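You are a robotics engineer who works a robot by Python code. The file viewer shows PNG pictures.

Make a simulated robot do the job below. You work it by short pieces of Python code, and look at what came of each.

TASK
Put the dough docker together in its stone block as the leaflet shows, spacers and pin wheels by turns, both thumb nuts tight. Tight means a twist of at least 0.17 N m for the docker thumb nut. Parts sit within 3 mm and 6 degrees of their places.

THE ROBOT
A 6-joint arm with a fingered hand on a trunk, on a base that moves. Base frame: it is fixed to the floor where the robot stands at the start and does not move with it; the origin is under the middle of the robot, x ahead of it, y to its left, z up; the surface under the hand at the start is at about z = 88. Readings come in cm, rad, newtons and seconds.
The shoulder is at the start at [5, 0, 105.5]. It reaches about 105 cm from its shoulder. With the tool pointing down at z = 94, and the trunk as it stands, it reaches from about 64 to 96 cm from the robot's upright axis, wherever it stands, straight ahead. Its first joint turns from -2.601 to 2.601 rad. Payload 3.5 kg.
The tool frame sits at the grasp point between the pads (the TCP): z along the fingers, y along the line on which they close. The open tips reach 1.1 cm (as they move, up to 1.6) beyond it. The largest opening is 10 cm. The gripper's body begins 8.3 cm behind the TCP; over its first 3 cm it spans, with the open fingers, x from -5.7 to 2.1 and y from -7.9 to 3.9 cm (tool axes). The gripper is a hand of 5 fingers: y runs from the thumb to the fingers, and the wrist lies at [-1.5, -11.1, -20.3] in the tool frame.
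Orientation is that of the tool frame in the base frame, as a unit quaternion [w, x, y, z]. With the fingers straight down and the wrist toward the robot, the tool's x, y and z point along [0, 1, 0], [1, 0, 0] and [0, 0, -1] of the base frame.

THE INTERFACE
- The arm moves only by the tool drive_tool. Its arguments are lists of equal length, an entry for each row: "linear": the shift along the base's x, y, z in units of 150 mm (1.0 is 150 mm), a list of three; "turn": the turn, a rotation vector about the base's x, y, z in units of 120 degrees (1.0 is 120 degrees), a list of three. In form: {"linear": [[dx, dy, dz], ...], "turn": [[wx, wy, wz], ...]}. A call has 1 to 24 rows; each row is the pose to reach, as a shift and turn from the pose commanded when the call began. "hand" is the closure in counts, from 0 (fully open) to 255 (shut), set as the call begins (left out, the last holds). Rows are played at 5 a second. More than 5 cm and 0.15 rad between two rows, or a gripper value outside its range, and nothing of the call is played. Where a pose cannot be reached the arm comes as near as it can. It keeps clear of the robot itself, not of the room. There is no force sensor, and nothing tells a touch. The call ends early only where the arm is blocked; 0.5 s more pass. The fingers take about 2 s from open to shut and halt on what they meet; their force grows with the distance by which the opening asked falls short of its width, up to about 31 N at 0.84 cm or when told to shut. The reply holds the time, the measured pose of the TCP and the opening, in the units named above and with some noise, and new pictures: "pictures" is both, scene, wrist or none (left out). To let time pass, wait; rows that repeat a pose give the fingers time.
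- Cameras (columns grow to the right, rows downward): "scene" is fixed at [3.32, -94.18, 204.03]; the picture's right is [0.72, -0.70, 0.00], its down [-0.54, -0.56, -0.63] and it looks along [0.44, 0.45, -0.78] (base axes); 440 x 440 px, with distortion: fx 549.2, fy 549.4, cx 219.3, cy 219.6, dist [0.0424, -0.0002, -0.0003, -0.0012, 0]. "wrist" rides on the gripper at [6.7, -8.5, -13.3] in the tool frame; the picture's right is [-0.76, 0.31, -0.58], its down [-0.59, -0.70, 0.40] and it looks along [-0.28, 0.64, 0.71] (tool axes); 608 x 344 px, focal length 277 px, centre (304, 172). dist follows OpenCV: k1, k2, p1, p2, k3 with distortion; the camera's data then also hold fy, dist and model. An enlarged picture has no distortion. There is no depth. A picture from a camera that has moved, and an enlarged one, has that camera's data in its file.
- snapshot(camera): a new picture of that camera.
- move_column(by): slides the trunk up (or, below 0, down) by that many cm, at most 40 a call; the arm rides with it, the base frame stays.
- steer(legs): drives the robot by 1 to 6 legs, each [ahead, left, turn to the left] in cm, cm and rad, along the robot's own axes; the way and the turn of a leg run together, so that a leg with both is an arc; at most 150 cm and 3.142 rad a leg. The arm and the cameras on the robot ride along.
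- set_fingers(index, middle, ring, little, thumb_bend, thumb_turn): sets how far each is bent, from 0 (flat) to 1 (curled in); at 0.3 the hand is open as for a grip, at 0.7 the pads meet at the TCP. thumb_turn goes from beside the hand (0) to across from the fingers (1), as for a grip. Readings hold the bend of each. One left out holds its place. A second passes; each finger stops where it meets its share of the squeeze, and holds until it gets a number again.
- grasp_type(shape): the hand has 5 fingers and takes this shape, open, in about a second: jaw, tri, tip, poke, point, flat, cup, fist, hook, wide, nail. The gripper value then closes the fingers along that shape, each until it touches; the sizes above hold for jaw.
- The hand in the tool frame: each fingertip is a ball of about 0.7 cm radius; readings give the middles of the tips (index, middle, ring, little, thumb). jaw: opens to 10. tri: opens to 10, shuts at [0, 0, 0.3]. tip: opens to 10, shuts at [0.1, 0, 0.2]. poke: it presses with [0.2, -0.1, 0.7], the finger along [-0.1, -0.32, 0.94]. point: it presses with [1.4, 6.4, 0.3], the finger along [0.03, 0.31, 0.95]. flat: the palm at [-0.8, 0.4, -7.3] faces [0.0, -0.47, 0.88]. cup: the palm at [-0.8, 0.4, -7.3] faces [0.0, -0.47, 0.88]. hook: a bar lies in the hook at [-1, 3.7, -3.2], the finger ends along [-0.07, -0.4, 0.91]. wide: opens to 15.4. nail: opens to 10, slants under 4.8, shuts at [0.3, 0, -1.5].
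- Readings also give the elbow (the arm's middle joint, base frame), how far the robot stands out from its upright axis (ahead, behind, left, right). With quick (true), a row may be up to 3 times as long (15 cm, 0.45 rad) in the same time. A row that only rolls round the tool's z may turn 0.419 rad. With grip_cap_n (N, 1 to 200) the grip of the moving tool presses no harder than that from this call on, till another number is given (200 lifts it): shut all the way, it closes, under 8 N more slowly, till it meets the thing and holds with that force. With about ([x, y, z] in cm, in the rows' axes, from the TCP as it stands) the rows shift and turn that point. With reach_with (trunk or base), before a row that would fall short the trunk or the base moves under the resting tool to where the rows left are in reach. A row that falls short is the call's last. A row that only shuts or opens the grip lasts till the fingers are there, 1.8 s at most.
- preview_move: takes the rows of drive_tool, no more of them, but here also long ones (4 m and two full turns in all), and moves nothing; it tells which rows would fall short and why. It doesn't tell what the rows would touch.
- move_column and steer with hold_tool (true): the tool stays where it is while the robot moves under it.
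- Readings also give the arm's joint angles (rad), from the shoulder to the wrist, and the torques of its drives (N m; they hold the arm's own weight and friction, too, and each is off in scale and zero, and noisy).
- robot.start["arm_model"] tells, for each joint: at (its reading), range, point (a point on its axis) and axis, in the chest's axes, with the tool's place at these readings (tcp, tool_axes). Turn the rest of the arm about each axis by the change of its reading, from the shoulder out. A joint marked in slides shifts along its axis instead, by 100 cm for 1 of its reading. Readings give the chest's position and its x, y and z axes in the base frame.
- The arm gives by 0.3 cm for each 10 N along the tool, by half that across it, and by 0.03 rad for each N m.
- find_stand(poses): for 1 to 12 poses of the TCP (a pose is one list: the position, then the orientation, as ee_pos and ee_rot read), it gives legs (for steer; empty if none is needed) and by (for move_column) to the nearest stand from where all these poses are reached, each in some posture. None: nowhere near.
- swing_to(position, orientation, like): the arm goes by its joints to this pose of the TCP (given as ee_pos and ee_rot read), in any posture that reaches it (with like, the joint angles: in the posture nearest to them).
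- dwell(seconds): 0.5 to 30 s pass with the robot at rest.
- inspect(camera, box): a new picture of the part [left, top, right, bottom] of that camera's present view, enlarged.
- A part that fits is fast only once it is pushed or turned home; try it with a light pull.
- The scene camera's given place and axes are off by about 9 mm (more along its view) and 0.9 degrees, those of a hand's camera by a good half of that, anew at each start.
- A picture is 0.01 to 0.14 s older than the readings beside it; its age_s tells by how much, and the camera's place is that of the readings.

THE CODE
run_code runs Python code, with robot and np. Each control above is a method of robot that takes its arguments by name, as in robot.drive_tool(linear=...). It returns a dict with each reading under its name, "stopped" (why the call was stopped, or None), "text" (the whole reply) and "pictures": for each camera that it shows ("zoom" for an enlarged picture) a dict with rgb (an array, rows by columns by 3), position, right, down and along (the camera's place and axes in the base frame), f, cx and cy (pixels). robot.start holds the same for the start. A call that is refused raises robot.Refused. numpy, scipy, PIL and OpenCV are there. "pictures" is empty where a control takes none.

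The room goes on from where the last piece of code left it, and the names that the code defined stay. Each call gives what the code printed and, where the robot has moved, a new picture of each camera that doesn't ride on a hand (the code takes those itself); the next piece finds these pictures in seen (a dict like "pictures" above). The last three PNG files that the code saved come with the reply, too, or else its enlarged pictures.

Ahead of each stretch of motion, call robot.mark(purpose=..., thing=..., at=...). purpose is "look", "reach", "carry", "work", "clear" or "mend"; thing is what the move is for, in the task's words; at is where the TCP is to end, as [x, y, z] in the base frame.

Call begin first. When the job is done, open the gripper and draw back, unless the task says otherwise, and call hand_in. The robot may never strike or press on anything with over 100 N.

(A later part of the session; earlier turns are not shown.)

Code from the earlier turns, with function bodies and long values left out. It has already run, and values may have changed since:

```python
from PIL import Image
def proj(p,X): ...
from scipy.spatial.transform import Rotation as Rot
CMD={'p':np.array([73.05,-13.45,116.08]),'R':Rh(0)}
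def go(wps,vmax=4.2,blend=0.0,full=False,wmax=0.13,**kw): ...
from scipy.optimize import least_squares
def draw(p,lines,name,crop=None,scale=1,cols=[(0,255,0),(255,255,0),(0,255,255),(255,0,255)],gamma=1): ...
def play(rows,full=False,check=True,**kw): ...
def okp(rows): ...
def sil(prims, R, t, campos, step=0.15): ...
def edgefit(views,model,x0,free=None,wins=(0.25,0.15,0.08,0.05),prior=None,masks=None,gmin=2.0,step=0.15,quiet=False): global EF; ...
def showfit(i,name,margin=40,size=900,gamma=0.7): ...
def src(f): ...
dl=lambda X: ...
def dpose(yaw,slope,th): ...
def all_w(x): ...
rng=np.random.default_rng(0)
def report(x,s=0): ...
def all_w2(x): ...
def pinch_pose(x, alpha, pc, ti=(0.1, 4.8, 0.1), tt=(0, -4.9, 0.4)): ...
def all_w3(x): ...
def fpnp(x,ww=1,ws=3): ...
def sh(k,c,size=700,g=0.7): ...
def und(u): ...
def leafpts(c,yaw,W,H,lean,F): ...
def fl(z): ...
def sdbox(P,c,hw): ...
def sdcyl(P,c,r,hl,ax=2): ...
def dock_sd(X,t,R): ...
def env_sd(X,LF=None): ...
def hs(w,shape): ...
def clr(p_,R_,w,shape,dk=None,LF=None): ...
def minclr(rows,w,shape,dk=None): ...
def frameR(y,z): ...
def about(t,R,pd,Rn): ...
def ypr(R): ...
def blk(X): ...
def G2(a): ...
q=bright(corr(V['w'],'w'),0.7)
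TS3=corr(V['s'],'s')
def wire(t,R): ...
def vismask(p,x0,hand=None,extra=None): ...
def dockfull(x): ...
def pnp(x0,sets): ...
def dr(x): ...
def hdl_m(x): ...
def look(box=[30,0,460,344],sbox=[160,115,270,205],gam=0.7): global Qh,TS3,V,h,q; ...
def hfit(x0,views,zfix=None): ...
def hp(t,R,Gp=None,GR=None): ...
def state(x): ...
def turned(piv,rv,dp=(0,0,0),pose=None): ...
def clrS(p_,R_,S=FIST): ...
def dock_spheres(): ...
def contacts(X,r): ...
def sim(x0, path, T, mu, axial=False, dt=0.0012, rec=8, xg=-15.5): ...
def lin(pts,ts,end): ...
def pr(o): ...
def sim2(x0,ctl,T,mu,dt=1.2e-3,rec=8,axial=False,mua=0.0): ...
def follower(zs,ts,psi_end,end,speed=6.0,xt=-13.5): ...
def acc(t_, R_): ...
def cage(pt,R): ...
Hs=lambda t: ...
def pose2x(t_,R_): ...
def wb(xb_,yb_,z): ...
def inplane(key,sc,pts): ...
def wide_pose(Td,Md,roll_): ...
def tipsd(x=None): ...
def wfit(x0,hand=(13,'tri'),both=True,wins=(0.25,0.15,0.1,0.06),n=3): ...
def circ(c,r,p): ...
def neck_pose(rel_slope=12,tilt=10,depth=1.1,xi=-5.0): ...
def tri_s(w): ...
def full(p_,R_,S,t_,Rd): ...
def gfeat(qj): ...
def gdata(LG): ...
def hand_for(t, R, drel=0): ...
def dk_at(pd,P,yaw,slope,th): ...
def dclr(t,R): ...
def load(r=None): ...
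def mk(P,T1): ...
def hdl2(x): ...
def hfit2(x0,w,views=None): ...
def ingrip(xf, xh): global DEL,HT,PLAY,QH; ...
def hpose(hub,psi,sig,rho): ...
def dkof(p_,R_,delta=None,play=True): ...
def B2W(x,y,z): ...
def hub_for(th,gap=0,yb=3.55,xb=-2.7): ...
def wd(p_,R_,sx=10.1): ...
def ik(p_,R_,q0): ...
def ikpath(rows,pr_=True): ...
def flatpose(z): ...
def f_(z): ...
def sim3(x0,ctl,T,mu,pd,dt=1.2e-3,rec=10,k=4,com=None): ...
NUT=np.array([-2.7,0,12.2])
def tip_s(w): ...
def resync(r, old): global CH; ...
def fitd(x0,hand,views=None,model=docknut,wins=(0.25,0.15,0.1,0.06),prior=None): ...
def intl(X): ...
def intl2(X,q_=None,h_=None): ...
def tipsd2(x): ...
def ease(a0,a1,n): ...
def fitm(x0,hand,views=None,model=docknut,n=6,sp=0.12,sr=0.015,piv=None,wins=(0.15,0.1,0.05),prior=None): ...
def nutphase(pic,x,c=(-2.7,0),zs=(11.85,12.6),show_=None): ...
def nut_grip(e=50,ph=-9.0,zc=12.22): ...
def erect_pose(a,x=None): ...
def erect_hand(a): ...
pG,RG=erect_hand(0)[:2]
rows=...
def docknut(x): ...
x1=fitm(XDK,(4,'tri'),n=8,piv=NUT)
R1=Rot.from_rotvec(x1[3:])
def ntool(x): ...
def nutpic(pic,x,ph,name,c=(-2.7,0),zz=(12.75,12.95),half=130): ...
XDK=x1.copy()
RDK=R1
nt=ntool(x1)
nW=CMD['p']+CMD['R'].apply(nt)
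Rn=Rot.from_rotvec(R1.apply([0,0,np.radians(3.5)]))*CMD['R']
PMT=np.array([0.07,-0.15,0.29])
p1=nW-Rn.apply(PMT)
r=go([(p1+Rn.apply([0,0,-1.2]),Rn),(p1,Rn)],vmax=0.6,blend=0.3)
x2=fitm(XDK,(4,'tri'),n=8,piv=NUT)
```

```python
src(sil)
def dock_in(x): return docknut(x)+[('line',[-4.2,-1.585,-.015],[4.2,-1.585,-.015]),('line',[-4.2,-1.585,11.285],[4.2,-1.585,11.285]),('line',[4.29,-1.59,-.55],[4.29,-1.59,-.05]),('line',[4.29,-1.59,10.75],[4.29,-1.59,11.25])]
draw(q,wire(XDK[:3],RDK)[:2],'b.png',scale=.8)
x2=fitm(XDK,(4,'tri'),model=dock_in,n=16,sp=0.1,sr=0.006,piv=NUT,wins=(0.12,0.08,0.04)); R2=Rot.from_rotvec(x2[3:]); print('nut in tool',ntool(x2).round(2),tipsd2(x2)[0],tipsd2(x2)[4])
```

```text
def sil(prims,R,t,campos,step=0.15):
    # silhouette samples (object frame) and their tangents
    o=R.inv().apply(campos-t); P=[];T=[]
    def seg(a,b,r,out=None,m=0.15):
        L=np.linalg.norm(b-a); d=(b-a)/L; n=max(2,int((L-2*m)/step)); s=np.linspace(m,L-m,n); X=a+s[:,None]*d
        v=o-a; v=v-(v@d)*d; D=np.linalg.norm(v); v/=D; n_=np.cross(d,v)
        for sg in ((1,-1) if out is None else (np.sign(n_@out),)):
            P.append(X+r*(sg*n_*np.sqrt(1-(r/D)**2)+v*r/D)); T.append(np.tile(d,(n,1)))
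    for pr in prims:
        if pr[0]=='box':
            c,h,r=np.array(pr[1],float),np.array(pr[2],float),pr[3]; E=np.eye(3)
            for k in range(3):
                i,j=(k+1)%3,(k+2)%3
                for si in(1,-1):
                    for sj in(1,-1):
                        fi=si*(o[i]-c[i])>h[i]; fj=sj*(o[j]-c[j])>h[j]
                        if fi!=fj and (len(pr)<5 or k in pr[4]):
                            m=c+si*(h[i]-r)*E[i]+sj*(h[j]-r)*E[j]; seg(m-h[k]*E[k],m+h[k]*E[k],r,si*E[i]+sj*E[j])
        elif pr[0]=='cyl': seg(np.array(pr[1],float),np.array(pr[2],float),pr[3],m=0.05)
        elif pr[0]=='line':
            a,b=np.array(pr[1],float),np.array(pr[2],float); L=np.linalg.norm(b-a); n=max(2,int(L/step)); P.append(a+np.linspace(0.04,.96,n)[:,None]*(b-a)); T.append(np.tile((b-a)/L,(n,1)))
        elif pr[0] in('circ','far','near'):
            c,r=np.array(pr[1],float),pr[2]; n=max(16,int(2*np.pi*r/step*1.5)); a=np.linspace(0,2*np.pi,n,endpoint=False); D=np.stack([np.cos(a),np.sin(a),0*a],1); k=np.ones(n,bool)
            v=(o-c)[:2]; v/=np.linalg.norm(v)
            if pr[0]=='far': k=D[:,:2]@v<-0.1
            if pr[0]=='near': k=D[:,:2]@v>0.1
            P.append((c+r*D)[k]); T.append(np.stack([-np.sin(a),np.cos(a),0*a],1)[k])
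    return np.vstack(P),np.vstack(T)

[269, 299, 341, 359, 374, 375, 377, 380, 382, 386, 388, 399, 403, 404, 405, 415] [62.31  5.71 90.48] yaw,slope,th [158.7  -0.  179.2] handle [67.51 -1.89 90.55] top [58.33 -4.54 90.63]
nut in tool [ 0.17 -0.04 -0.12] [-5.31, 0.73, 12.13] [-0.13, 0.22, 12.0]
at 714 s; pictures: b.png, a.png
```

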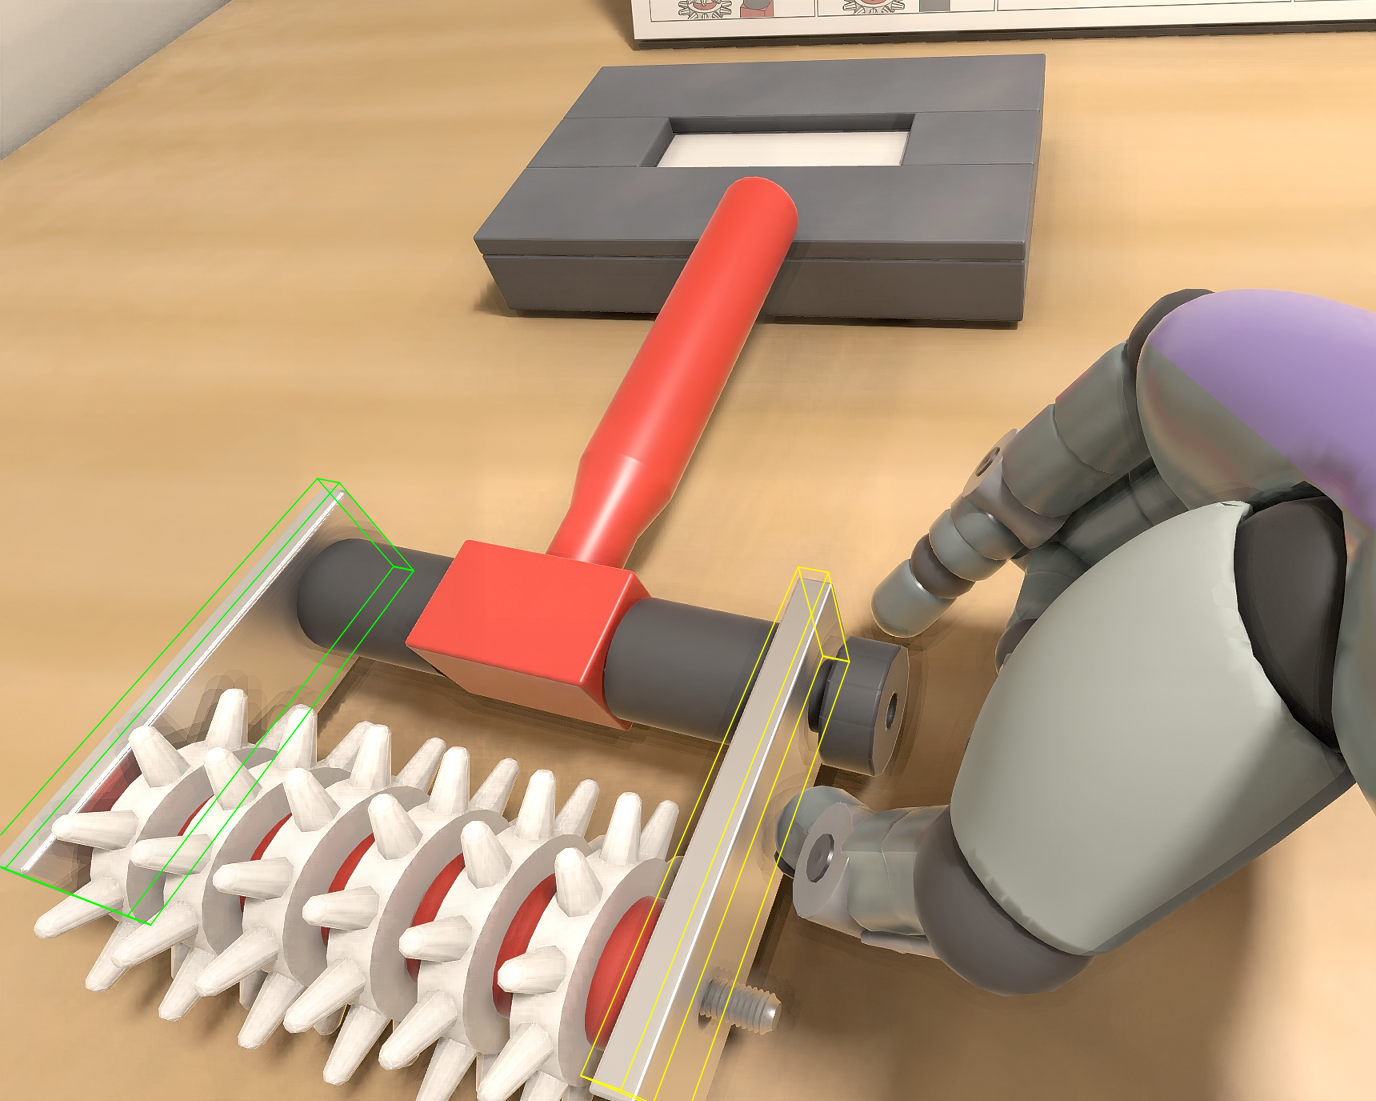

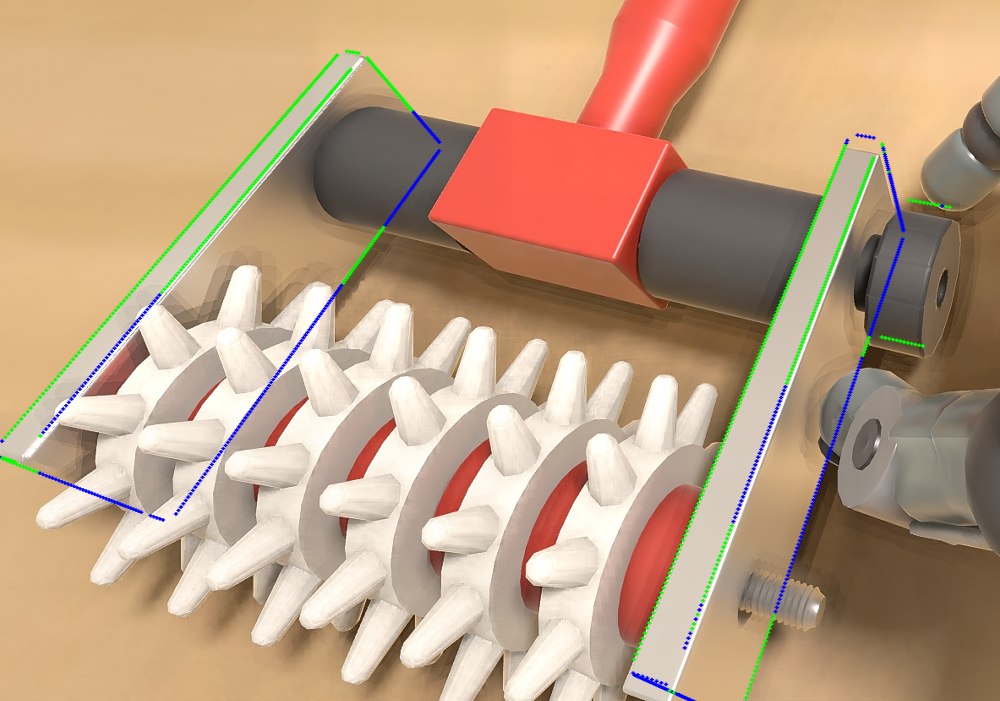

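```python
def top_only(x): return [('box',[0,0,11.0],[4.3,1.6,.3],.04),('cyl',[-2.7,0,11.8],[-2.7,0,12.65],1.22),('line',[-4.29,-1.59,10.75],[-4.29,-1.59,11.25]),('line',[4.29,-1.59,10.75],[4.29,-1.59,11.25]),('line',[-4.2,-1.59,11.29],[4.2,-1.59,11.29])]
draw(q,[],'b.png',crop=[700,680,1200,1376],scale=1.6);
```

```text
at 714 s; pictures: b.png
```

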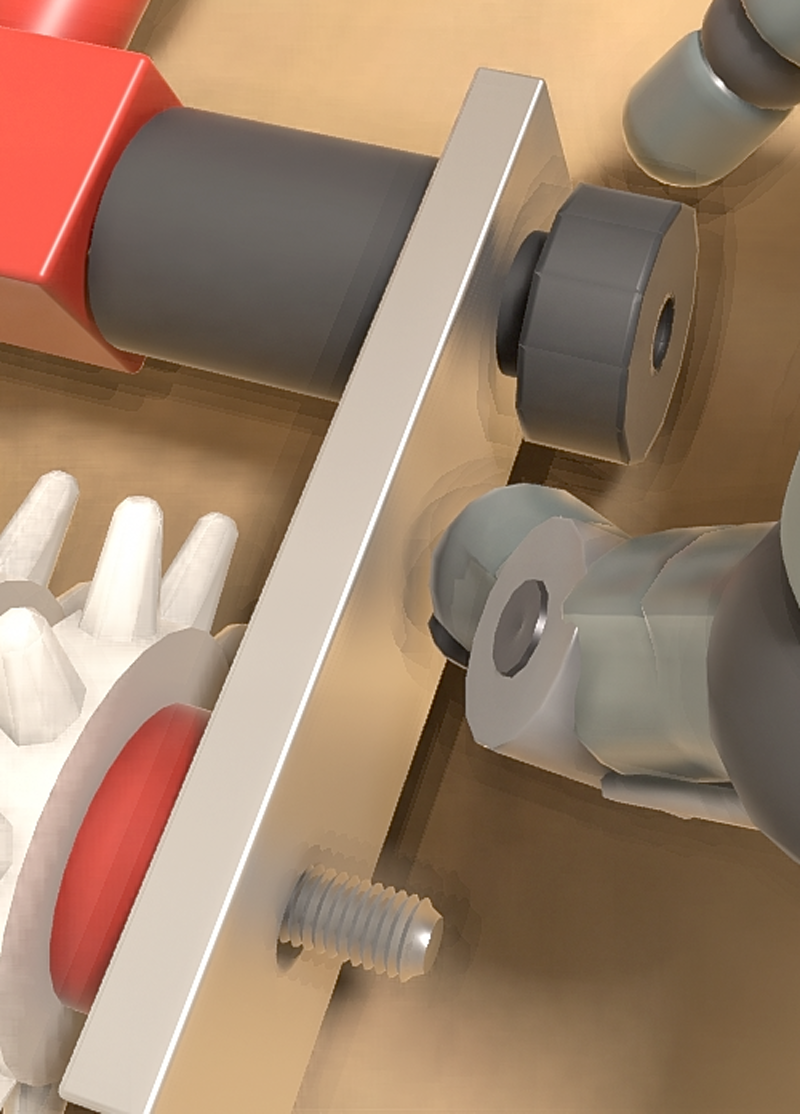

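```python
def dock_sh(x):
    dx,dy=x[6],x[7]
    return [('box',[0,0,-.3],[4.3,1.6,.3],.04),('box',[dx,dy,11.0],[4.3,1.6,.3],.04),('cyl',[-2.7,0,11.8],[-2.7,0,12.65],1.22),('cyl',[2.7,0,11.5],[2.7,0,12.25],.285),('line',[-4.29+dx,-1.59+dy,10.75],[-4.29+dx,-1.59+dy,11.25]),('circ',[-2.7,0,12.72],.32)]
def pts_fit(x0,L,pic=None,org=(0,0),sc=1):
    pic=q if pic is None else pic; uv=(np.array([b for a,b,_ in L],float)+.5)/sc-.5+org
    def f(x):
        P=np.array([np.array(a,float)+[x[6]*t,x[7]*t,0] for a,b,t in L]); return np.r_[(proj(pic,x[:3]+Rot.from_rotvec(x[3:6]).apply(P))-uv).ravel(),x[6:]/0.08]
    s_=least_squares(f,np.r_[x0[:6],0,0]); print('res',s_.fun.round(1)); return s_.x
c=lambda u,v:((u+.5)/1.6-.5+700,(v+.5)/1.6-.5+680); d=lambda u,v:((u+.5)/.8-.5,(v+.5)/.8-.5)
L=[((-4.3,-1.6,10.7),c(477,67),1),((-4.3,-1.6,11.3),c(546,78),1),((4.3,-1.6,10.7),c(57,1096),1),((-2.7,0,12.72),c(664,333),0),((2.7,0,12.46),c(433,942),0),((-4.3,-1.6,0),d(346,488),0),((4.3,-1.6,0),d(21,874),0),((-4.3,-1.6,-.6),d(325,484),0)]
x3=pts_fit(x2,L); dr(x3); print(x3[6:].round(2),ntool(x3[:6]).round(2))
for x0_ in(x3,np.r_[x2,.1,0]):
    x4=edgefit([q],dock_sh,x0_,wins=(0.08,0.05,0.03),step=0.05,gmin=1.2,masks=[vismask(q,x0_,(4,'tri'))],prior=lambda y:y[6:]/0.05); dr(x4); print(x4[6:].round(2),ntool(x4[:6]).round(2),tipsd2(x4[:6])[0],tipsd2(x4[:6])[4])
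    if x0_ is x3: showfit(0,'a.png',size=1300,margin=40,gamma=1); x5=x4
```

```text
res [ 3.7  0.3 -1.8  0.5 -1.4 -0.8 -1.8 -0.8  1.5  0.6  0.4 -0.2  0.3  0.7 -0.8 -0.3  1.5 -0.2]
[62.4   5.76 90.38] yaw,slope,th [158.1  -0.7 180.1] handle [67.51 -1.89 90.46] top [58.3  -4.44 90.36]
[ 0.12 -0.02] [ 0.04 -0.09  0.11]
edges [542] inl 0.79 med 0.014 sd [0.028, 0.008, 0.007, 0.005, 0.002, 0.002, 0.013, 0.023]
[62.4   5.78 90.39] yaw,slope,th [158.1  -0.5 179.9] handle [67.51 -1.88 90.47] top [58.29 -4.43 90.41]
[ 0.12 -0.02] [ 0.07 -0.1   0.08] [-5.39, 0.54, 12.17] [-0.21, -0.01, 12.09]
edges [562] inl 0.96 med 0.003 sd [0.004, 0.003, 0.003, 0.001, 0.002, 0.001, 0.006, 0.018]
[62.32  5.72 90.47] yaw,slope,th [158.9   0.3 179.5] handle [67.54 -1.87 90.47] top [58.36 -4.54 90.56]
[ 0.19 -0.07] [ 0.13  0.   -0.05] [-5.29, 0.63, 12.15] [-0.1, 0.15, 12.01]
at 714 s; pictures: a.png
```

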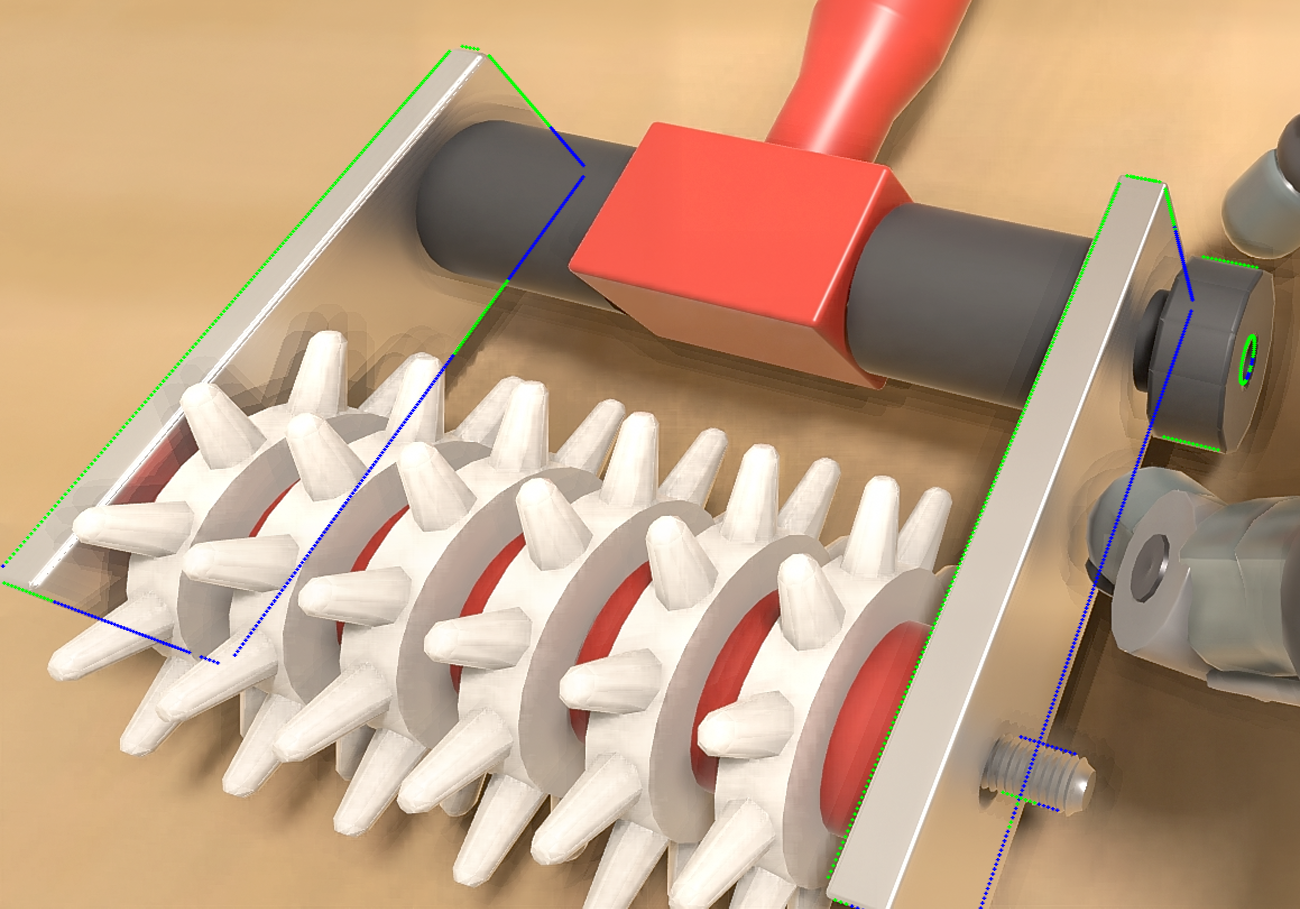

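```python
p1=CMD['p']+CMD['R'].apply([0.03,0.08,-0.27])
r=play([(p1,CMD['R'])]*2); r=play([(p1,CMD['R'])]*7,hand=210,grip_cap_n=10); print(r['fingertips'][0],r['fingertips'][4]); look(box=[30,0,460,344],sbox=[80,130,190,220])
def fits(x0,n=8,hand=(2.4,'tri'),sp=0.12,sr=0.008,wins=(0.12,0.08,0.04),views=None,piv=NUT):
    vs=[q] if views is None else views; res=[]; R0=Rot.from_rotvec(x0[3:6])
    for k in range(n):
        R=Rot.from_rotvec(rng.normal(0,sr,3)*(k>0))*R0; xs=np.r_[x0[:3]+R0.apply(piv)-R.apply(piv)+rng.normal(0,sp,3)*(k>0),R.as_rotvec(),.15,-.03]
        x=edgefit(vs,dock_sh,xs,wins=wins,step=0.06,gmin=1.2,masks=[vismask(v,xs,hand) for v in vs],quiet=True,prior=lambda y:(y[6:]-[.15,-.03])/0.01)
        sc=sum(int(((abs(((proj(p,X)-m[0])*m[1]).sum(1)/m[3])<0.02)&m[2]).sum()) for p,X,m in EF if len(X)==len(m[0]))
        res.append((sc,x,[showfit(i,None,size=1100 if i==0 else 700,margin=60,gamma=1) for i in range(len(vs))]))
    res.sort(key=lambda r_:-r_[0]); b_=res[0]; print([r_[0] for r_ in res],end=' '); dr(b_[1])
    for im,nm in zip(b_[2],'ab'): Image.fromarray(im).save(nm+'.png')
    return b_[1][:6]
x2=fits(x4[:6],n=12); print(ntool(x2).round(2),tipsd2(x2)[0],tipsd2(x2)[4]); nutpic(q,x2,10,'b.png',half=200)
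```

```text
t 714.9 pos [60.44, -6.63, 90.96] err [ 0.01 -0.17  0.07] rot(deg) [-0.61  0.2  -0.3 ] w 3.98 stopped None
t 717.4 pos [60.44, -6.63, 90.95] err [ 0.01 -0.17  0.06] rot(deg) [-0.46  0.25 -0.3 ] w 2.18 stopped None
[0.09, 1.54, 0.31] [-0.05, -1.77, 0.09]
[[0.09, 1.54, 0.31], [-0.83, -1.6, -4.79], [-2.3, -2.0, -5.47], [-3.05, -1.86, -6.38], [-0.05, -1.77, 0.09]]
[429, 424, 422, 421, 400, 371, 271, 222, 201, 188, 187, 159] [62.4   5.75 90.2 ] yaw,slope,th [159.   -0.3 178.6] handle [67.62 -1.83 90.38] top [58.45 -4.51 90.48]
[-0.09  0.01  0.42] [-4.25, -0.04, 12.2] [-0.95, -0.45, 12.37]
at 717 s; pictures: scene, a.png, b.png
```

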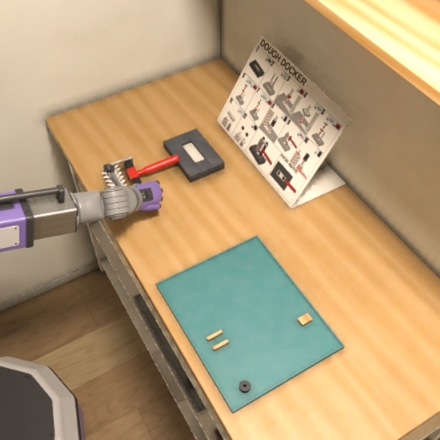

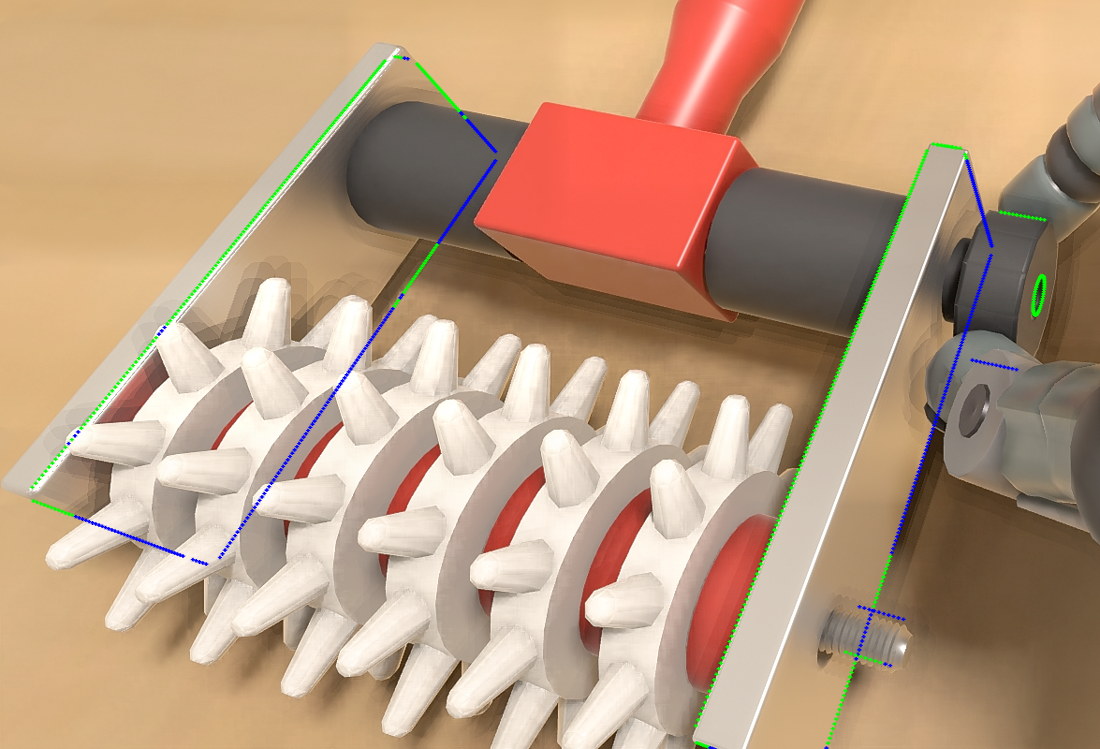

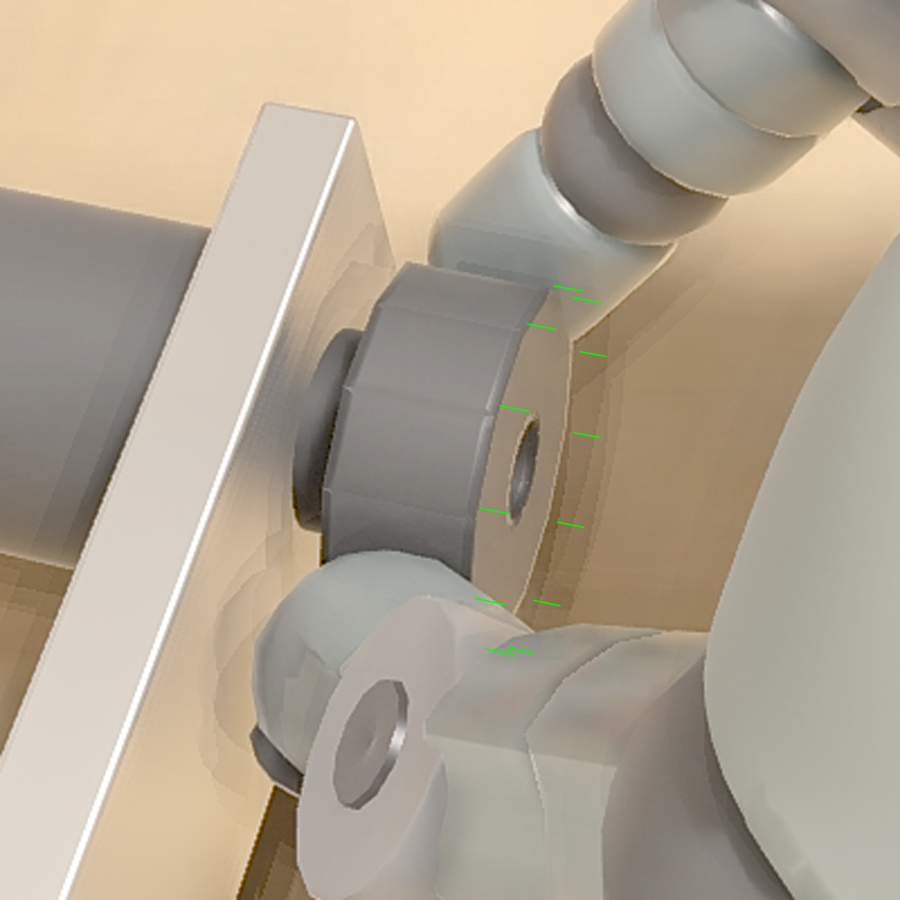

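```python
def dock_sh(x):
    dx,dy=x[6],x[7]
    return [('box',[0,0,-.3],[4.3,1.6,.3],.04),('box',[dx,dy,11.0],[4.3,1.6,.3],.04),('cyl',[-2.7,0,11.8],[-2.7,0,12.65],1.22),('cyl',[2.7,0,11.5],[2.7,0,12.25],.285),('line',[-4.29+dx,-1.59+dy,10.75],[-4.29+dx,-1.59+dy,11.25]),('circ',[-2.7,0,12.72],.32),('line',[-4.2,-1.6,-.03],[4.2,-1.6,-.03])]
xs=x4[:6].copy(); x2=fits(xs,n=14,sp=0.1,sr=0.004); print(ntool(x2).round(2),tipsd2(x2)[0],tipsd2(x2)[4])
```

```text
[496, 496, 487, 437, 380, 350, 349, 346, 315, 295, 261, 233, 194, 180] [62.38  5.75 90.67] yaw,slope,th [158.8  -0.3 180.3] handle [67.58 -1.84 90.68] top [58.4  -4.5  90.62]
[-0.04 -0.05  0.33] [-4.29, 0.06, 12.18] [-1.0, -0.35, 12.34]
at 717 s; pictures: a.png
```

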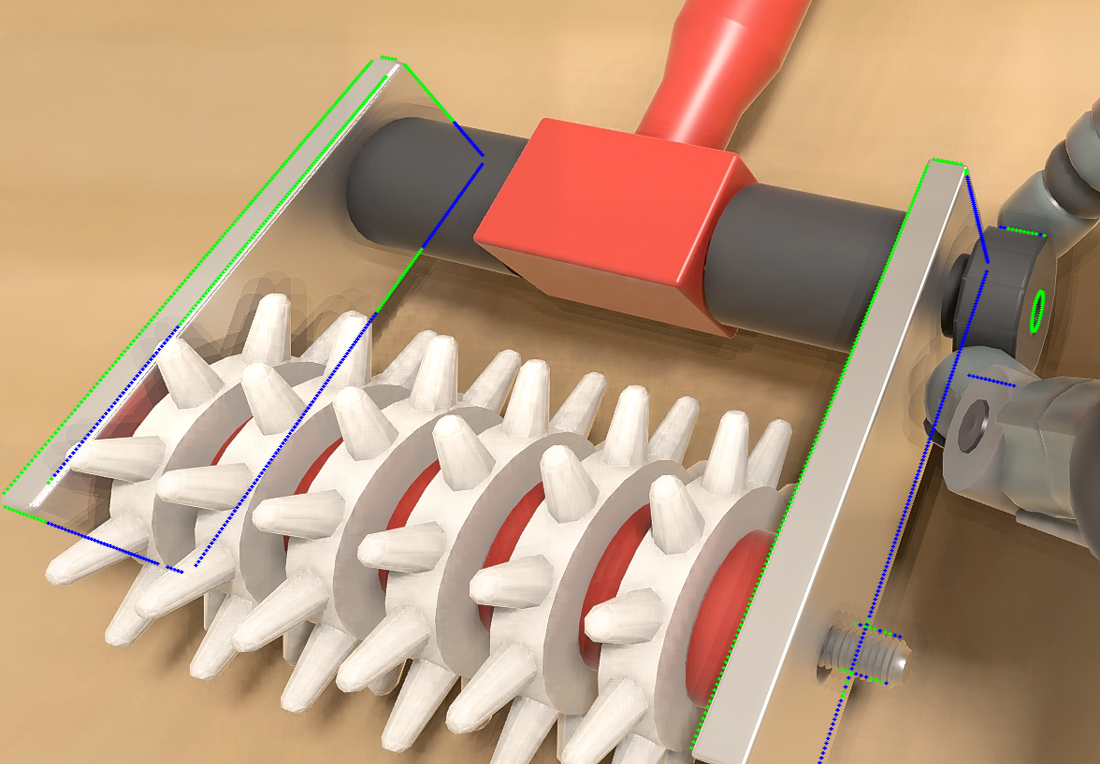

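```python
R_=dpose(158.7,0,180); XDK=np.r_[62.38,5.75,90.6,R_.as_rotvec()]; RDK=R_
t0_,R0_=erect_pose(0); GNp=R0_.inv().apply(CMD['p']-t0_); GNR=R0_.inv()*CMD['R']; print(GNp.round(2),(t0_-XDK[:3]).round(3))
rows=[erect_hand(a)[:2] for a in ease(0,60,16)]; print(okp(rows)[0])
robot.mark(purpose='mend',thing='docker (stand it up by nut 1)',at=erect_hand(87)[0].round(1).tolist())
r=play(rows); print(r['fingertips'][0],r['fingertips'][4],load())
def quick(sbox=[85,80,215,210],wbox=[30,60,460,344]):
    a=robot.inspect(camera='wrist',box=wbox)['pictures']['zoom']; b=robot.inspect(camera='scene',box=sbox)['pictures']['zoom']
    Image.fromarray(a['rgb']).resize((1216,688),Image.LANCZOS).save('a.png'); Image.fromarray(b['rgb']).resize((880,880),Image.LANCZOS).save('b.png')
quick()
```

```text
[-2.62 -0.29 12.09] [0. 0. 0.]
True
t 720.9 pos [63.57, 0.87, 99.99] err [ 0.15 -0.32  0.01] rot(deg) [-0.78  0.29 -0.29] w 2.18 stopped None
[0.09, 1.54, 0.31] [-0.05, -1.77, 0.09] {1: (-1.44, 0.682), 4: (0.32, -0.104), 5: (-0.05, 0.044), 6: (0.02, -0.003)}
at 721 s; pictures: scene, a.png, b.png
```

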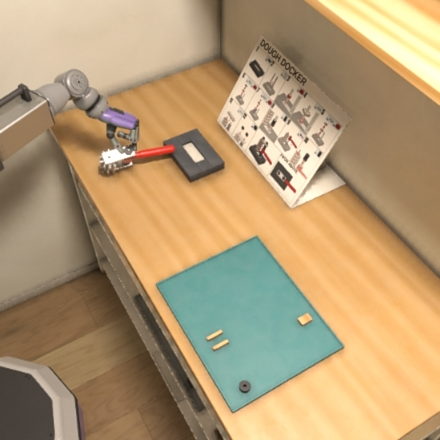

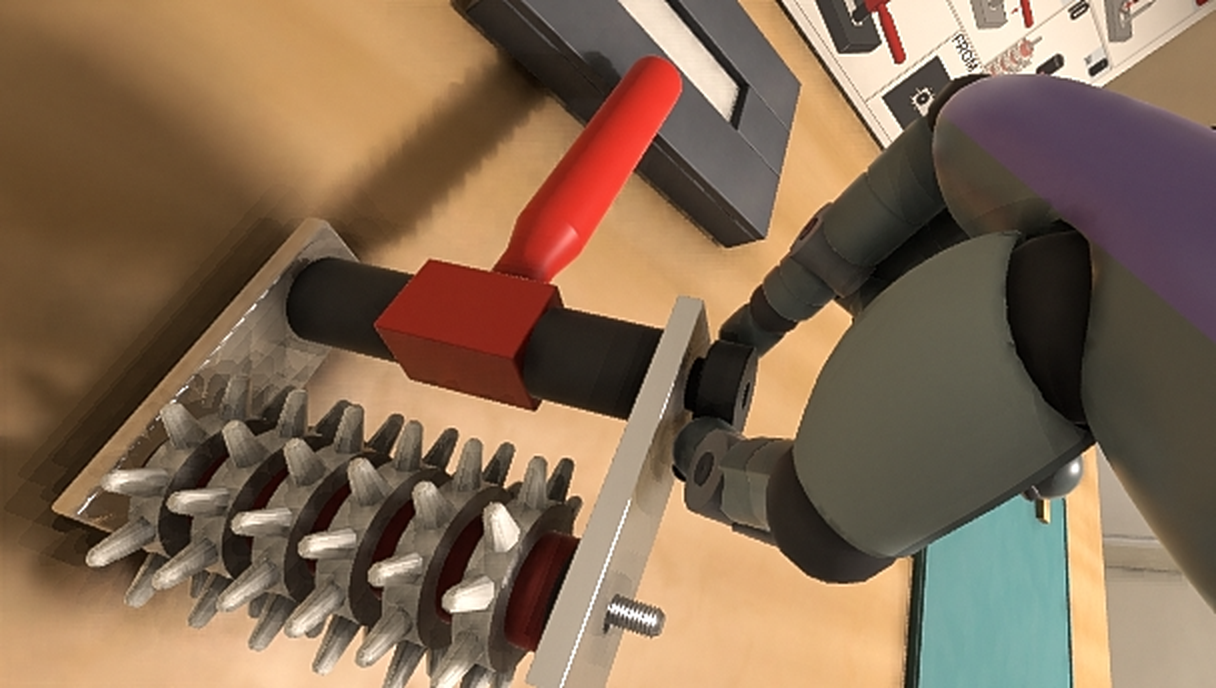

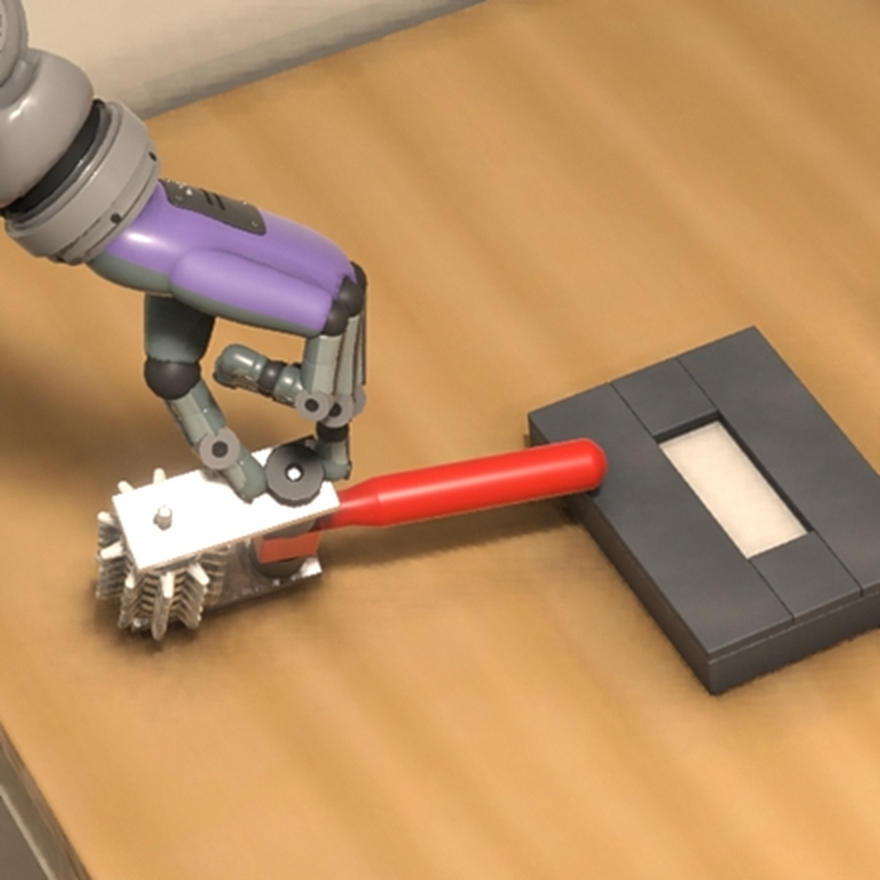

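```python
look(box=[30,0,460,344],sbox=[85,110,200,200]); t_,R_=erect_pose(60)
x3=fits(np.r_[t_,R_.as_rotvec()],n=14,views=[q,TS3],sp=0.15,sr=0.012); R3=Rot.from_rotvec(x3[3:]); print(ntool(x3).round(2),tipsd2(x3)[0],tipsd2(x3)[4]); print((x3[:3]+R3.apply([[-4.3,1.6,-.6],[4.3,1.6,-.6]])).round(2),(t_+R_.apply([[-4.3,1.6,-.6],[4.3,1.6,-.6]])).round(2))
```

```text
[[0.09, 1.54, 0.31], [-0.84, -1.43, -4.87], [-2.28, -1.88, -5.58], [-3.05, -1.86, -6.38], [-0.05, -1.77, 0.09]]
[520, 507, 503, 489, 475, 470, 417, 413, 410, 401, 375, 358, 358, 320] [63.12  7.27 89.3 ] yaw,slope,th [159.5  -0.7 118.6] handle [69.31  2.29 93.96] top [61.16  2.37 98.96]
[ 0.09  0.1  -0.01] [-4.11, 0.4, 12.03] [-0.82, -0.05, 12.23]
[[66.77  4.71 88.06]
 [58.71  7.73 87.96]] [[66.69  4.97 88.05]
 [58.68  8.09 88.05]]
at 721 s; pictures: a.png, b.png
```

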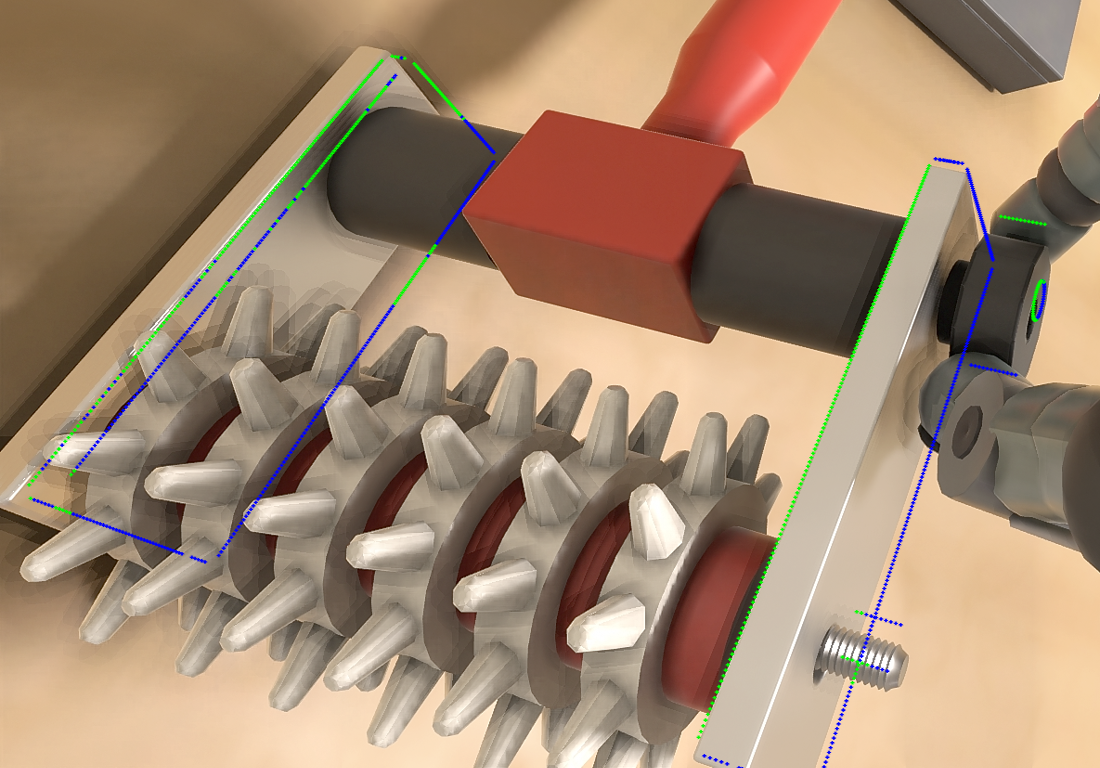

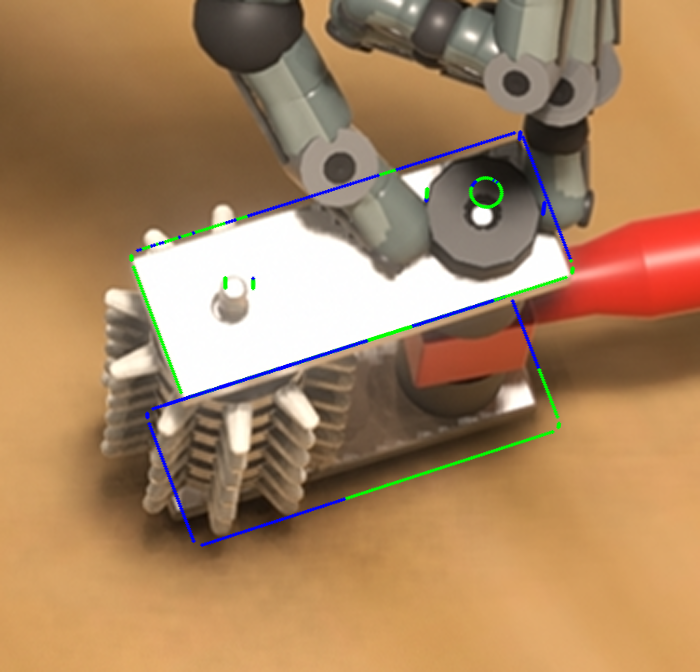

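```python
draw(q,[],'a.png',scale=.8); draw(TS3,[],'b.png',crop=[20,100,400,450],scale=3);
```

```text
at 721 s; pictures: a.png, b.png
```

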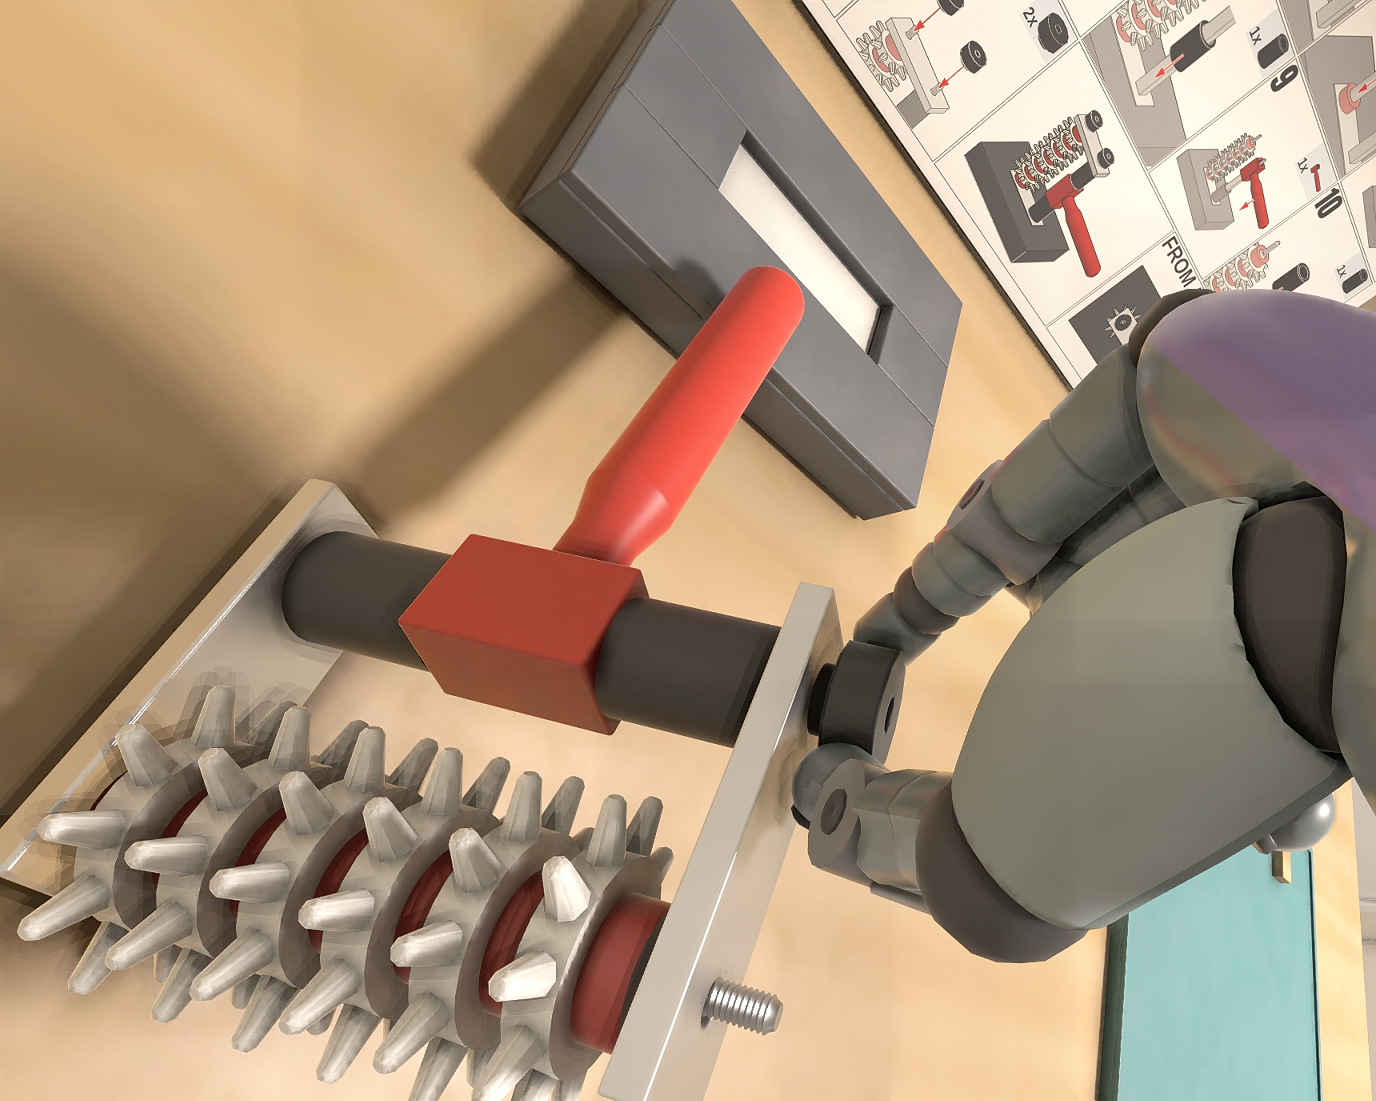

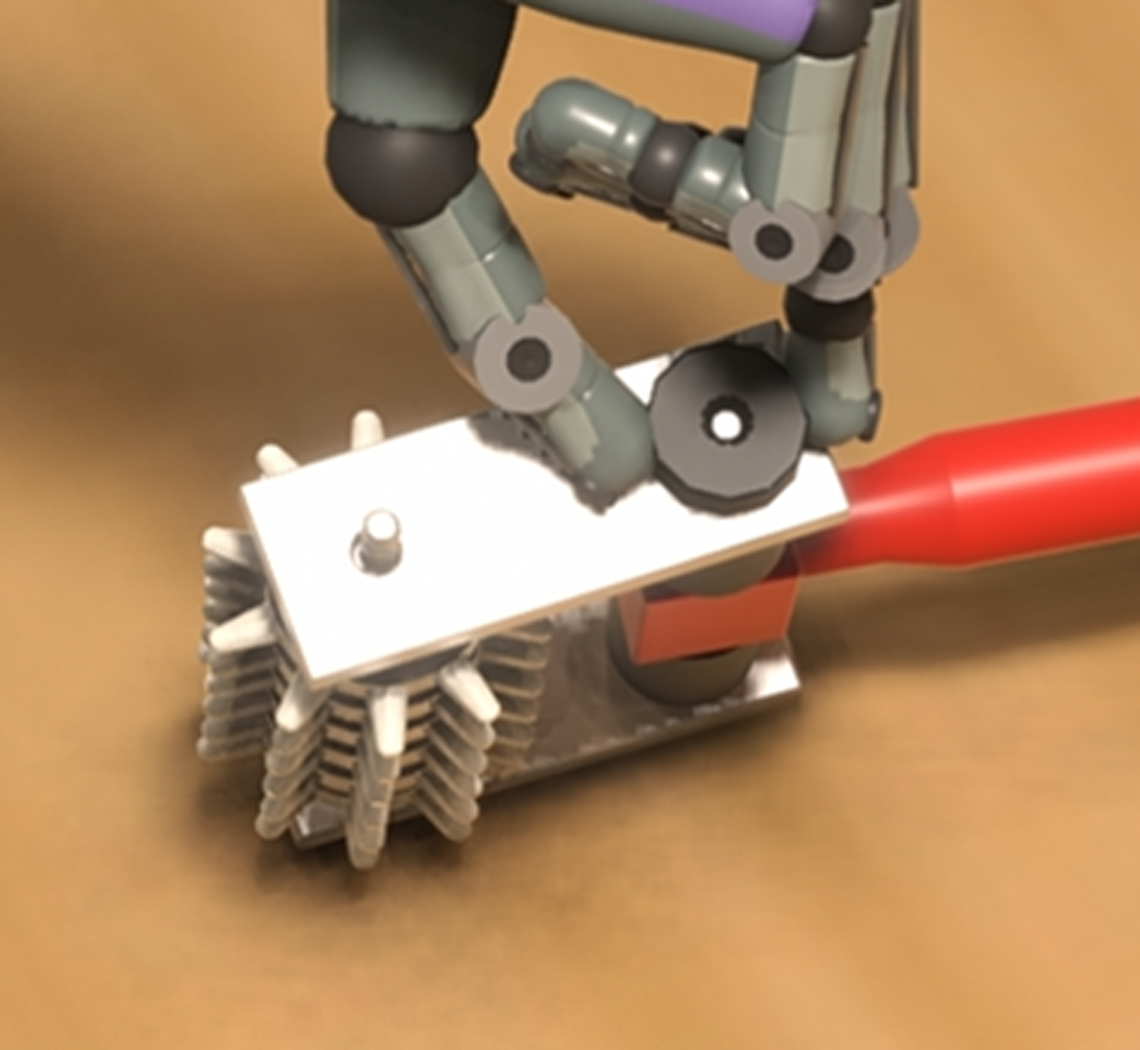

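```python
cs=lambda u,v:((u+.5)/3-.5+20,(v+.5)/3-.5+100); D_=np.array([.15,-.03,0])
Ls=[(np.array((4.3,-1.6,11.3))+D_,cs(242,488)),(np.array((4.3,1.6,11.3))+D_,cs(312,682)),(np.array((-4.3,1.6,11.3))+D_,cs(849,509)),(np.array((-4.3,-1.6,11.3))+D_,cs(779,322)),((-2.7,0,12.72),cs(727,421)),((-4.3,1.6,0),cs(800,688)),((4.3,1.6,0),cs(303,838))]
Lw=[((-4.3,-1.6,-.6),(312,479)),((-4.3,-1.6,0),(333,484)),((4.3,-1.6,0),(-1,870)),(np.array((-4.3,-1.6,10.7))+D_,(801,582)),(np.array((-4.3,-1.6,11.3))+D_,(834,588)),(np.array((4.3,-1.6,10.7))+D_,(599,1092)),((-2.7,0,12.72),(889,716))]
for sets in([(TS3,1,1,Ls),(q,.8,.5,Lw)],[(q,.8,.5,Lw)]):
    x3=pnp(np.r_[t_,R_.as_rotvec()],sets); dr(x3); R3=Rot.from_rotvec(x3[3:]); print(ntool(x3).round(2),tipsd2(x3)[0],tipsd2(x3)[4],(x3[:3]+R3.apply([[-4.3,1.6,-.6],[4.3,1.6,-.6]])).round(2).tolist())
    if len(sets)==2: x6=x3
```

```text
rms 1.52 max 3.5
[63.13  7.88 89.53] yaw,slope,th [159.   -0.1 123.1] handle [69.2   2.51 93.9 ] top [60.96  2.28 98.74]
[-0.08 -0.    0.36] [-4.25, 0.02, 12.16] [-0.96, -0.41, 12.31] [[66.78, 5.4, 88.16], [58.75, 8.48, 88.15]]
rms 1.1 max 3.0
[63.06  7.85 89.51] yaw,slope,th [158.5   0.6 122.7] handle [69.13  2.43 93.81] top [60.96  2.29 98.76]
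[-0.09 -0.    0.37] [-4.25, -0.02, 12.17] [-0.96, -0.4, 12.31] [[66.67, 5.33, 88.1], [58.67, 8.49, 88.18]]
at 721 s; pictures: none, as the robot has not moved
```

```python
R6=Rot.from_rotvec(x6[3:]); piv=np.array([66.74,5.37,88.10]); axv=np.array([np.cos(np.radians(158.8)),np.sin(np.radians(158.8)),0]); pose0=(CMD['p'].copy(),CMD['R'])
Qt=Rot.from_rotvec(axv*np.radians(30.5)); print(ypr(Qt*R6).round(1))
rows=[turned(piv,axv*np.radians(a),pose=pose0) for a in ease(0,30.5,11)]; print(okp(rows)[0],rows[-1][0].round(2))
r=play(rows); print(r['fingertips'][0],r['fingertips'][4],load()); quick(sbox=[90,80,210,200])
```

```text
[159.1   0.   92.6]
True [ 65.86   7.47 100.92]
t 723.6 pos [66.01, 7.49, 101.05] err [0.15 0.02 0.13] rot(deg) [-0.93 -0.14 -0.15] w 0.88 stopped None
[0.14, 1.03, 0.25] [-0.26, -1.06, 0.16] {1: (-2.16, 0.694), 4: (0.87, -0.182), 5: (-0.19, -0.026), 6: (0.12, -0.019)}
at 724 s; pictures: scene, a.png, b.png
```

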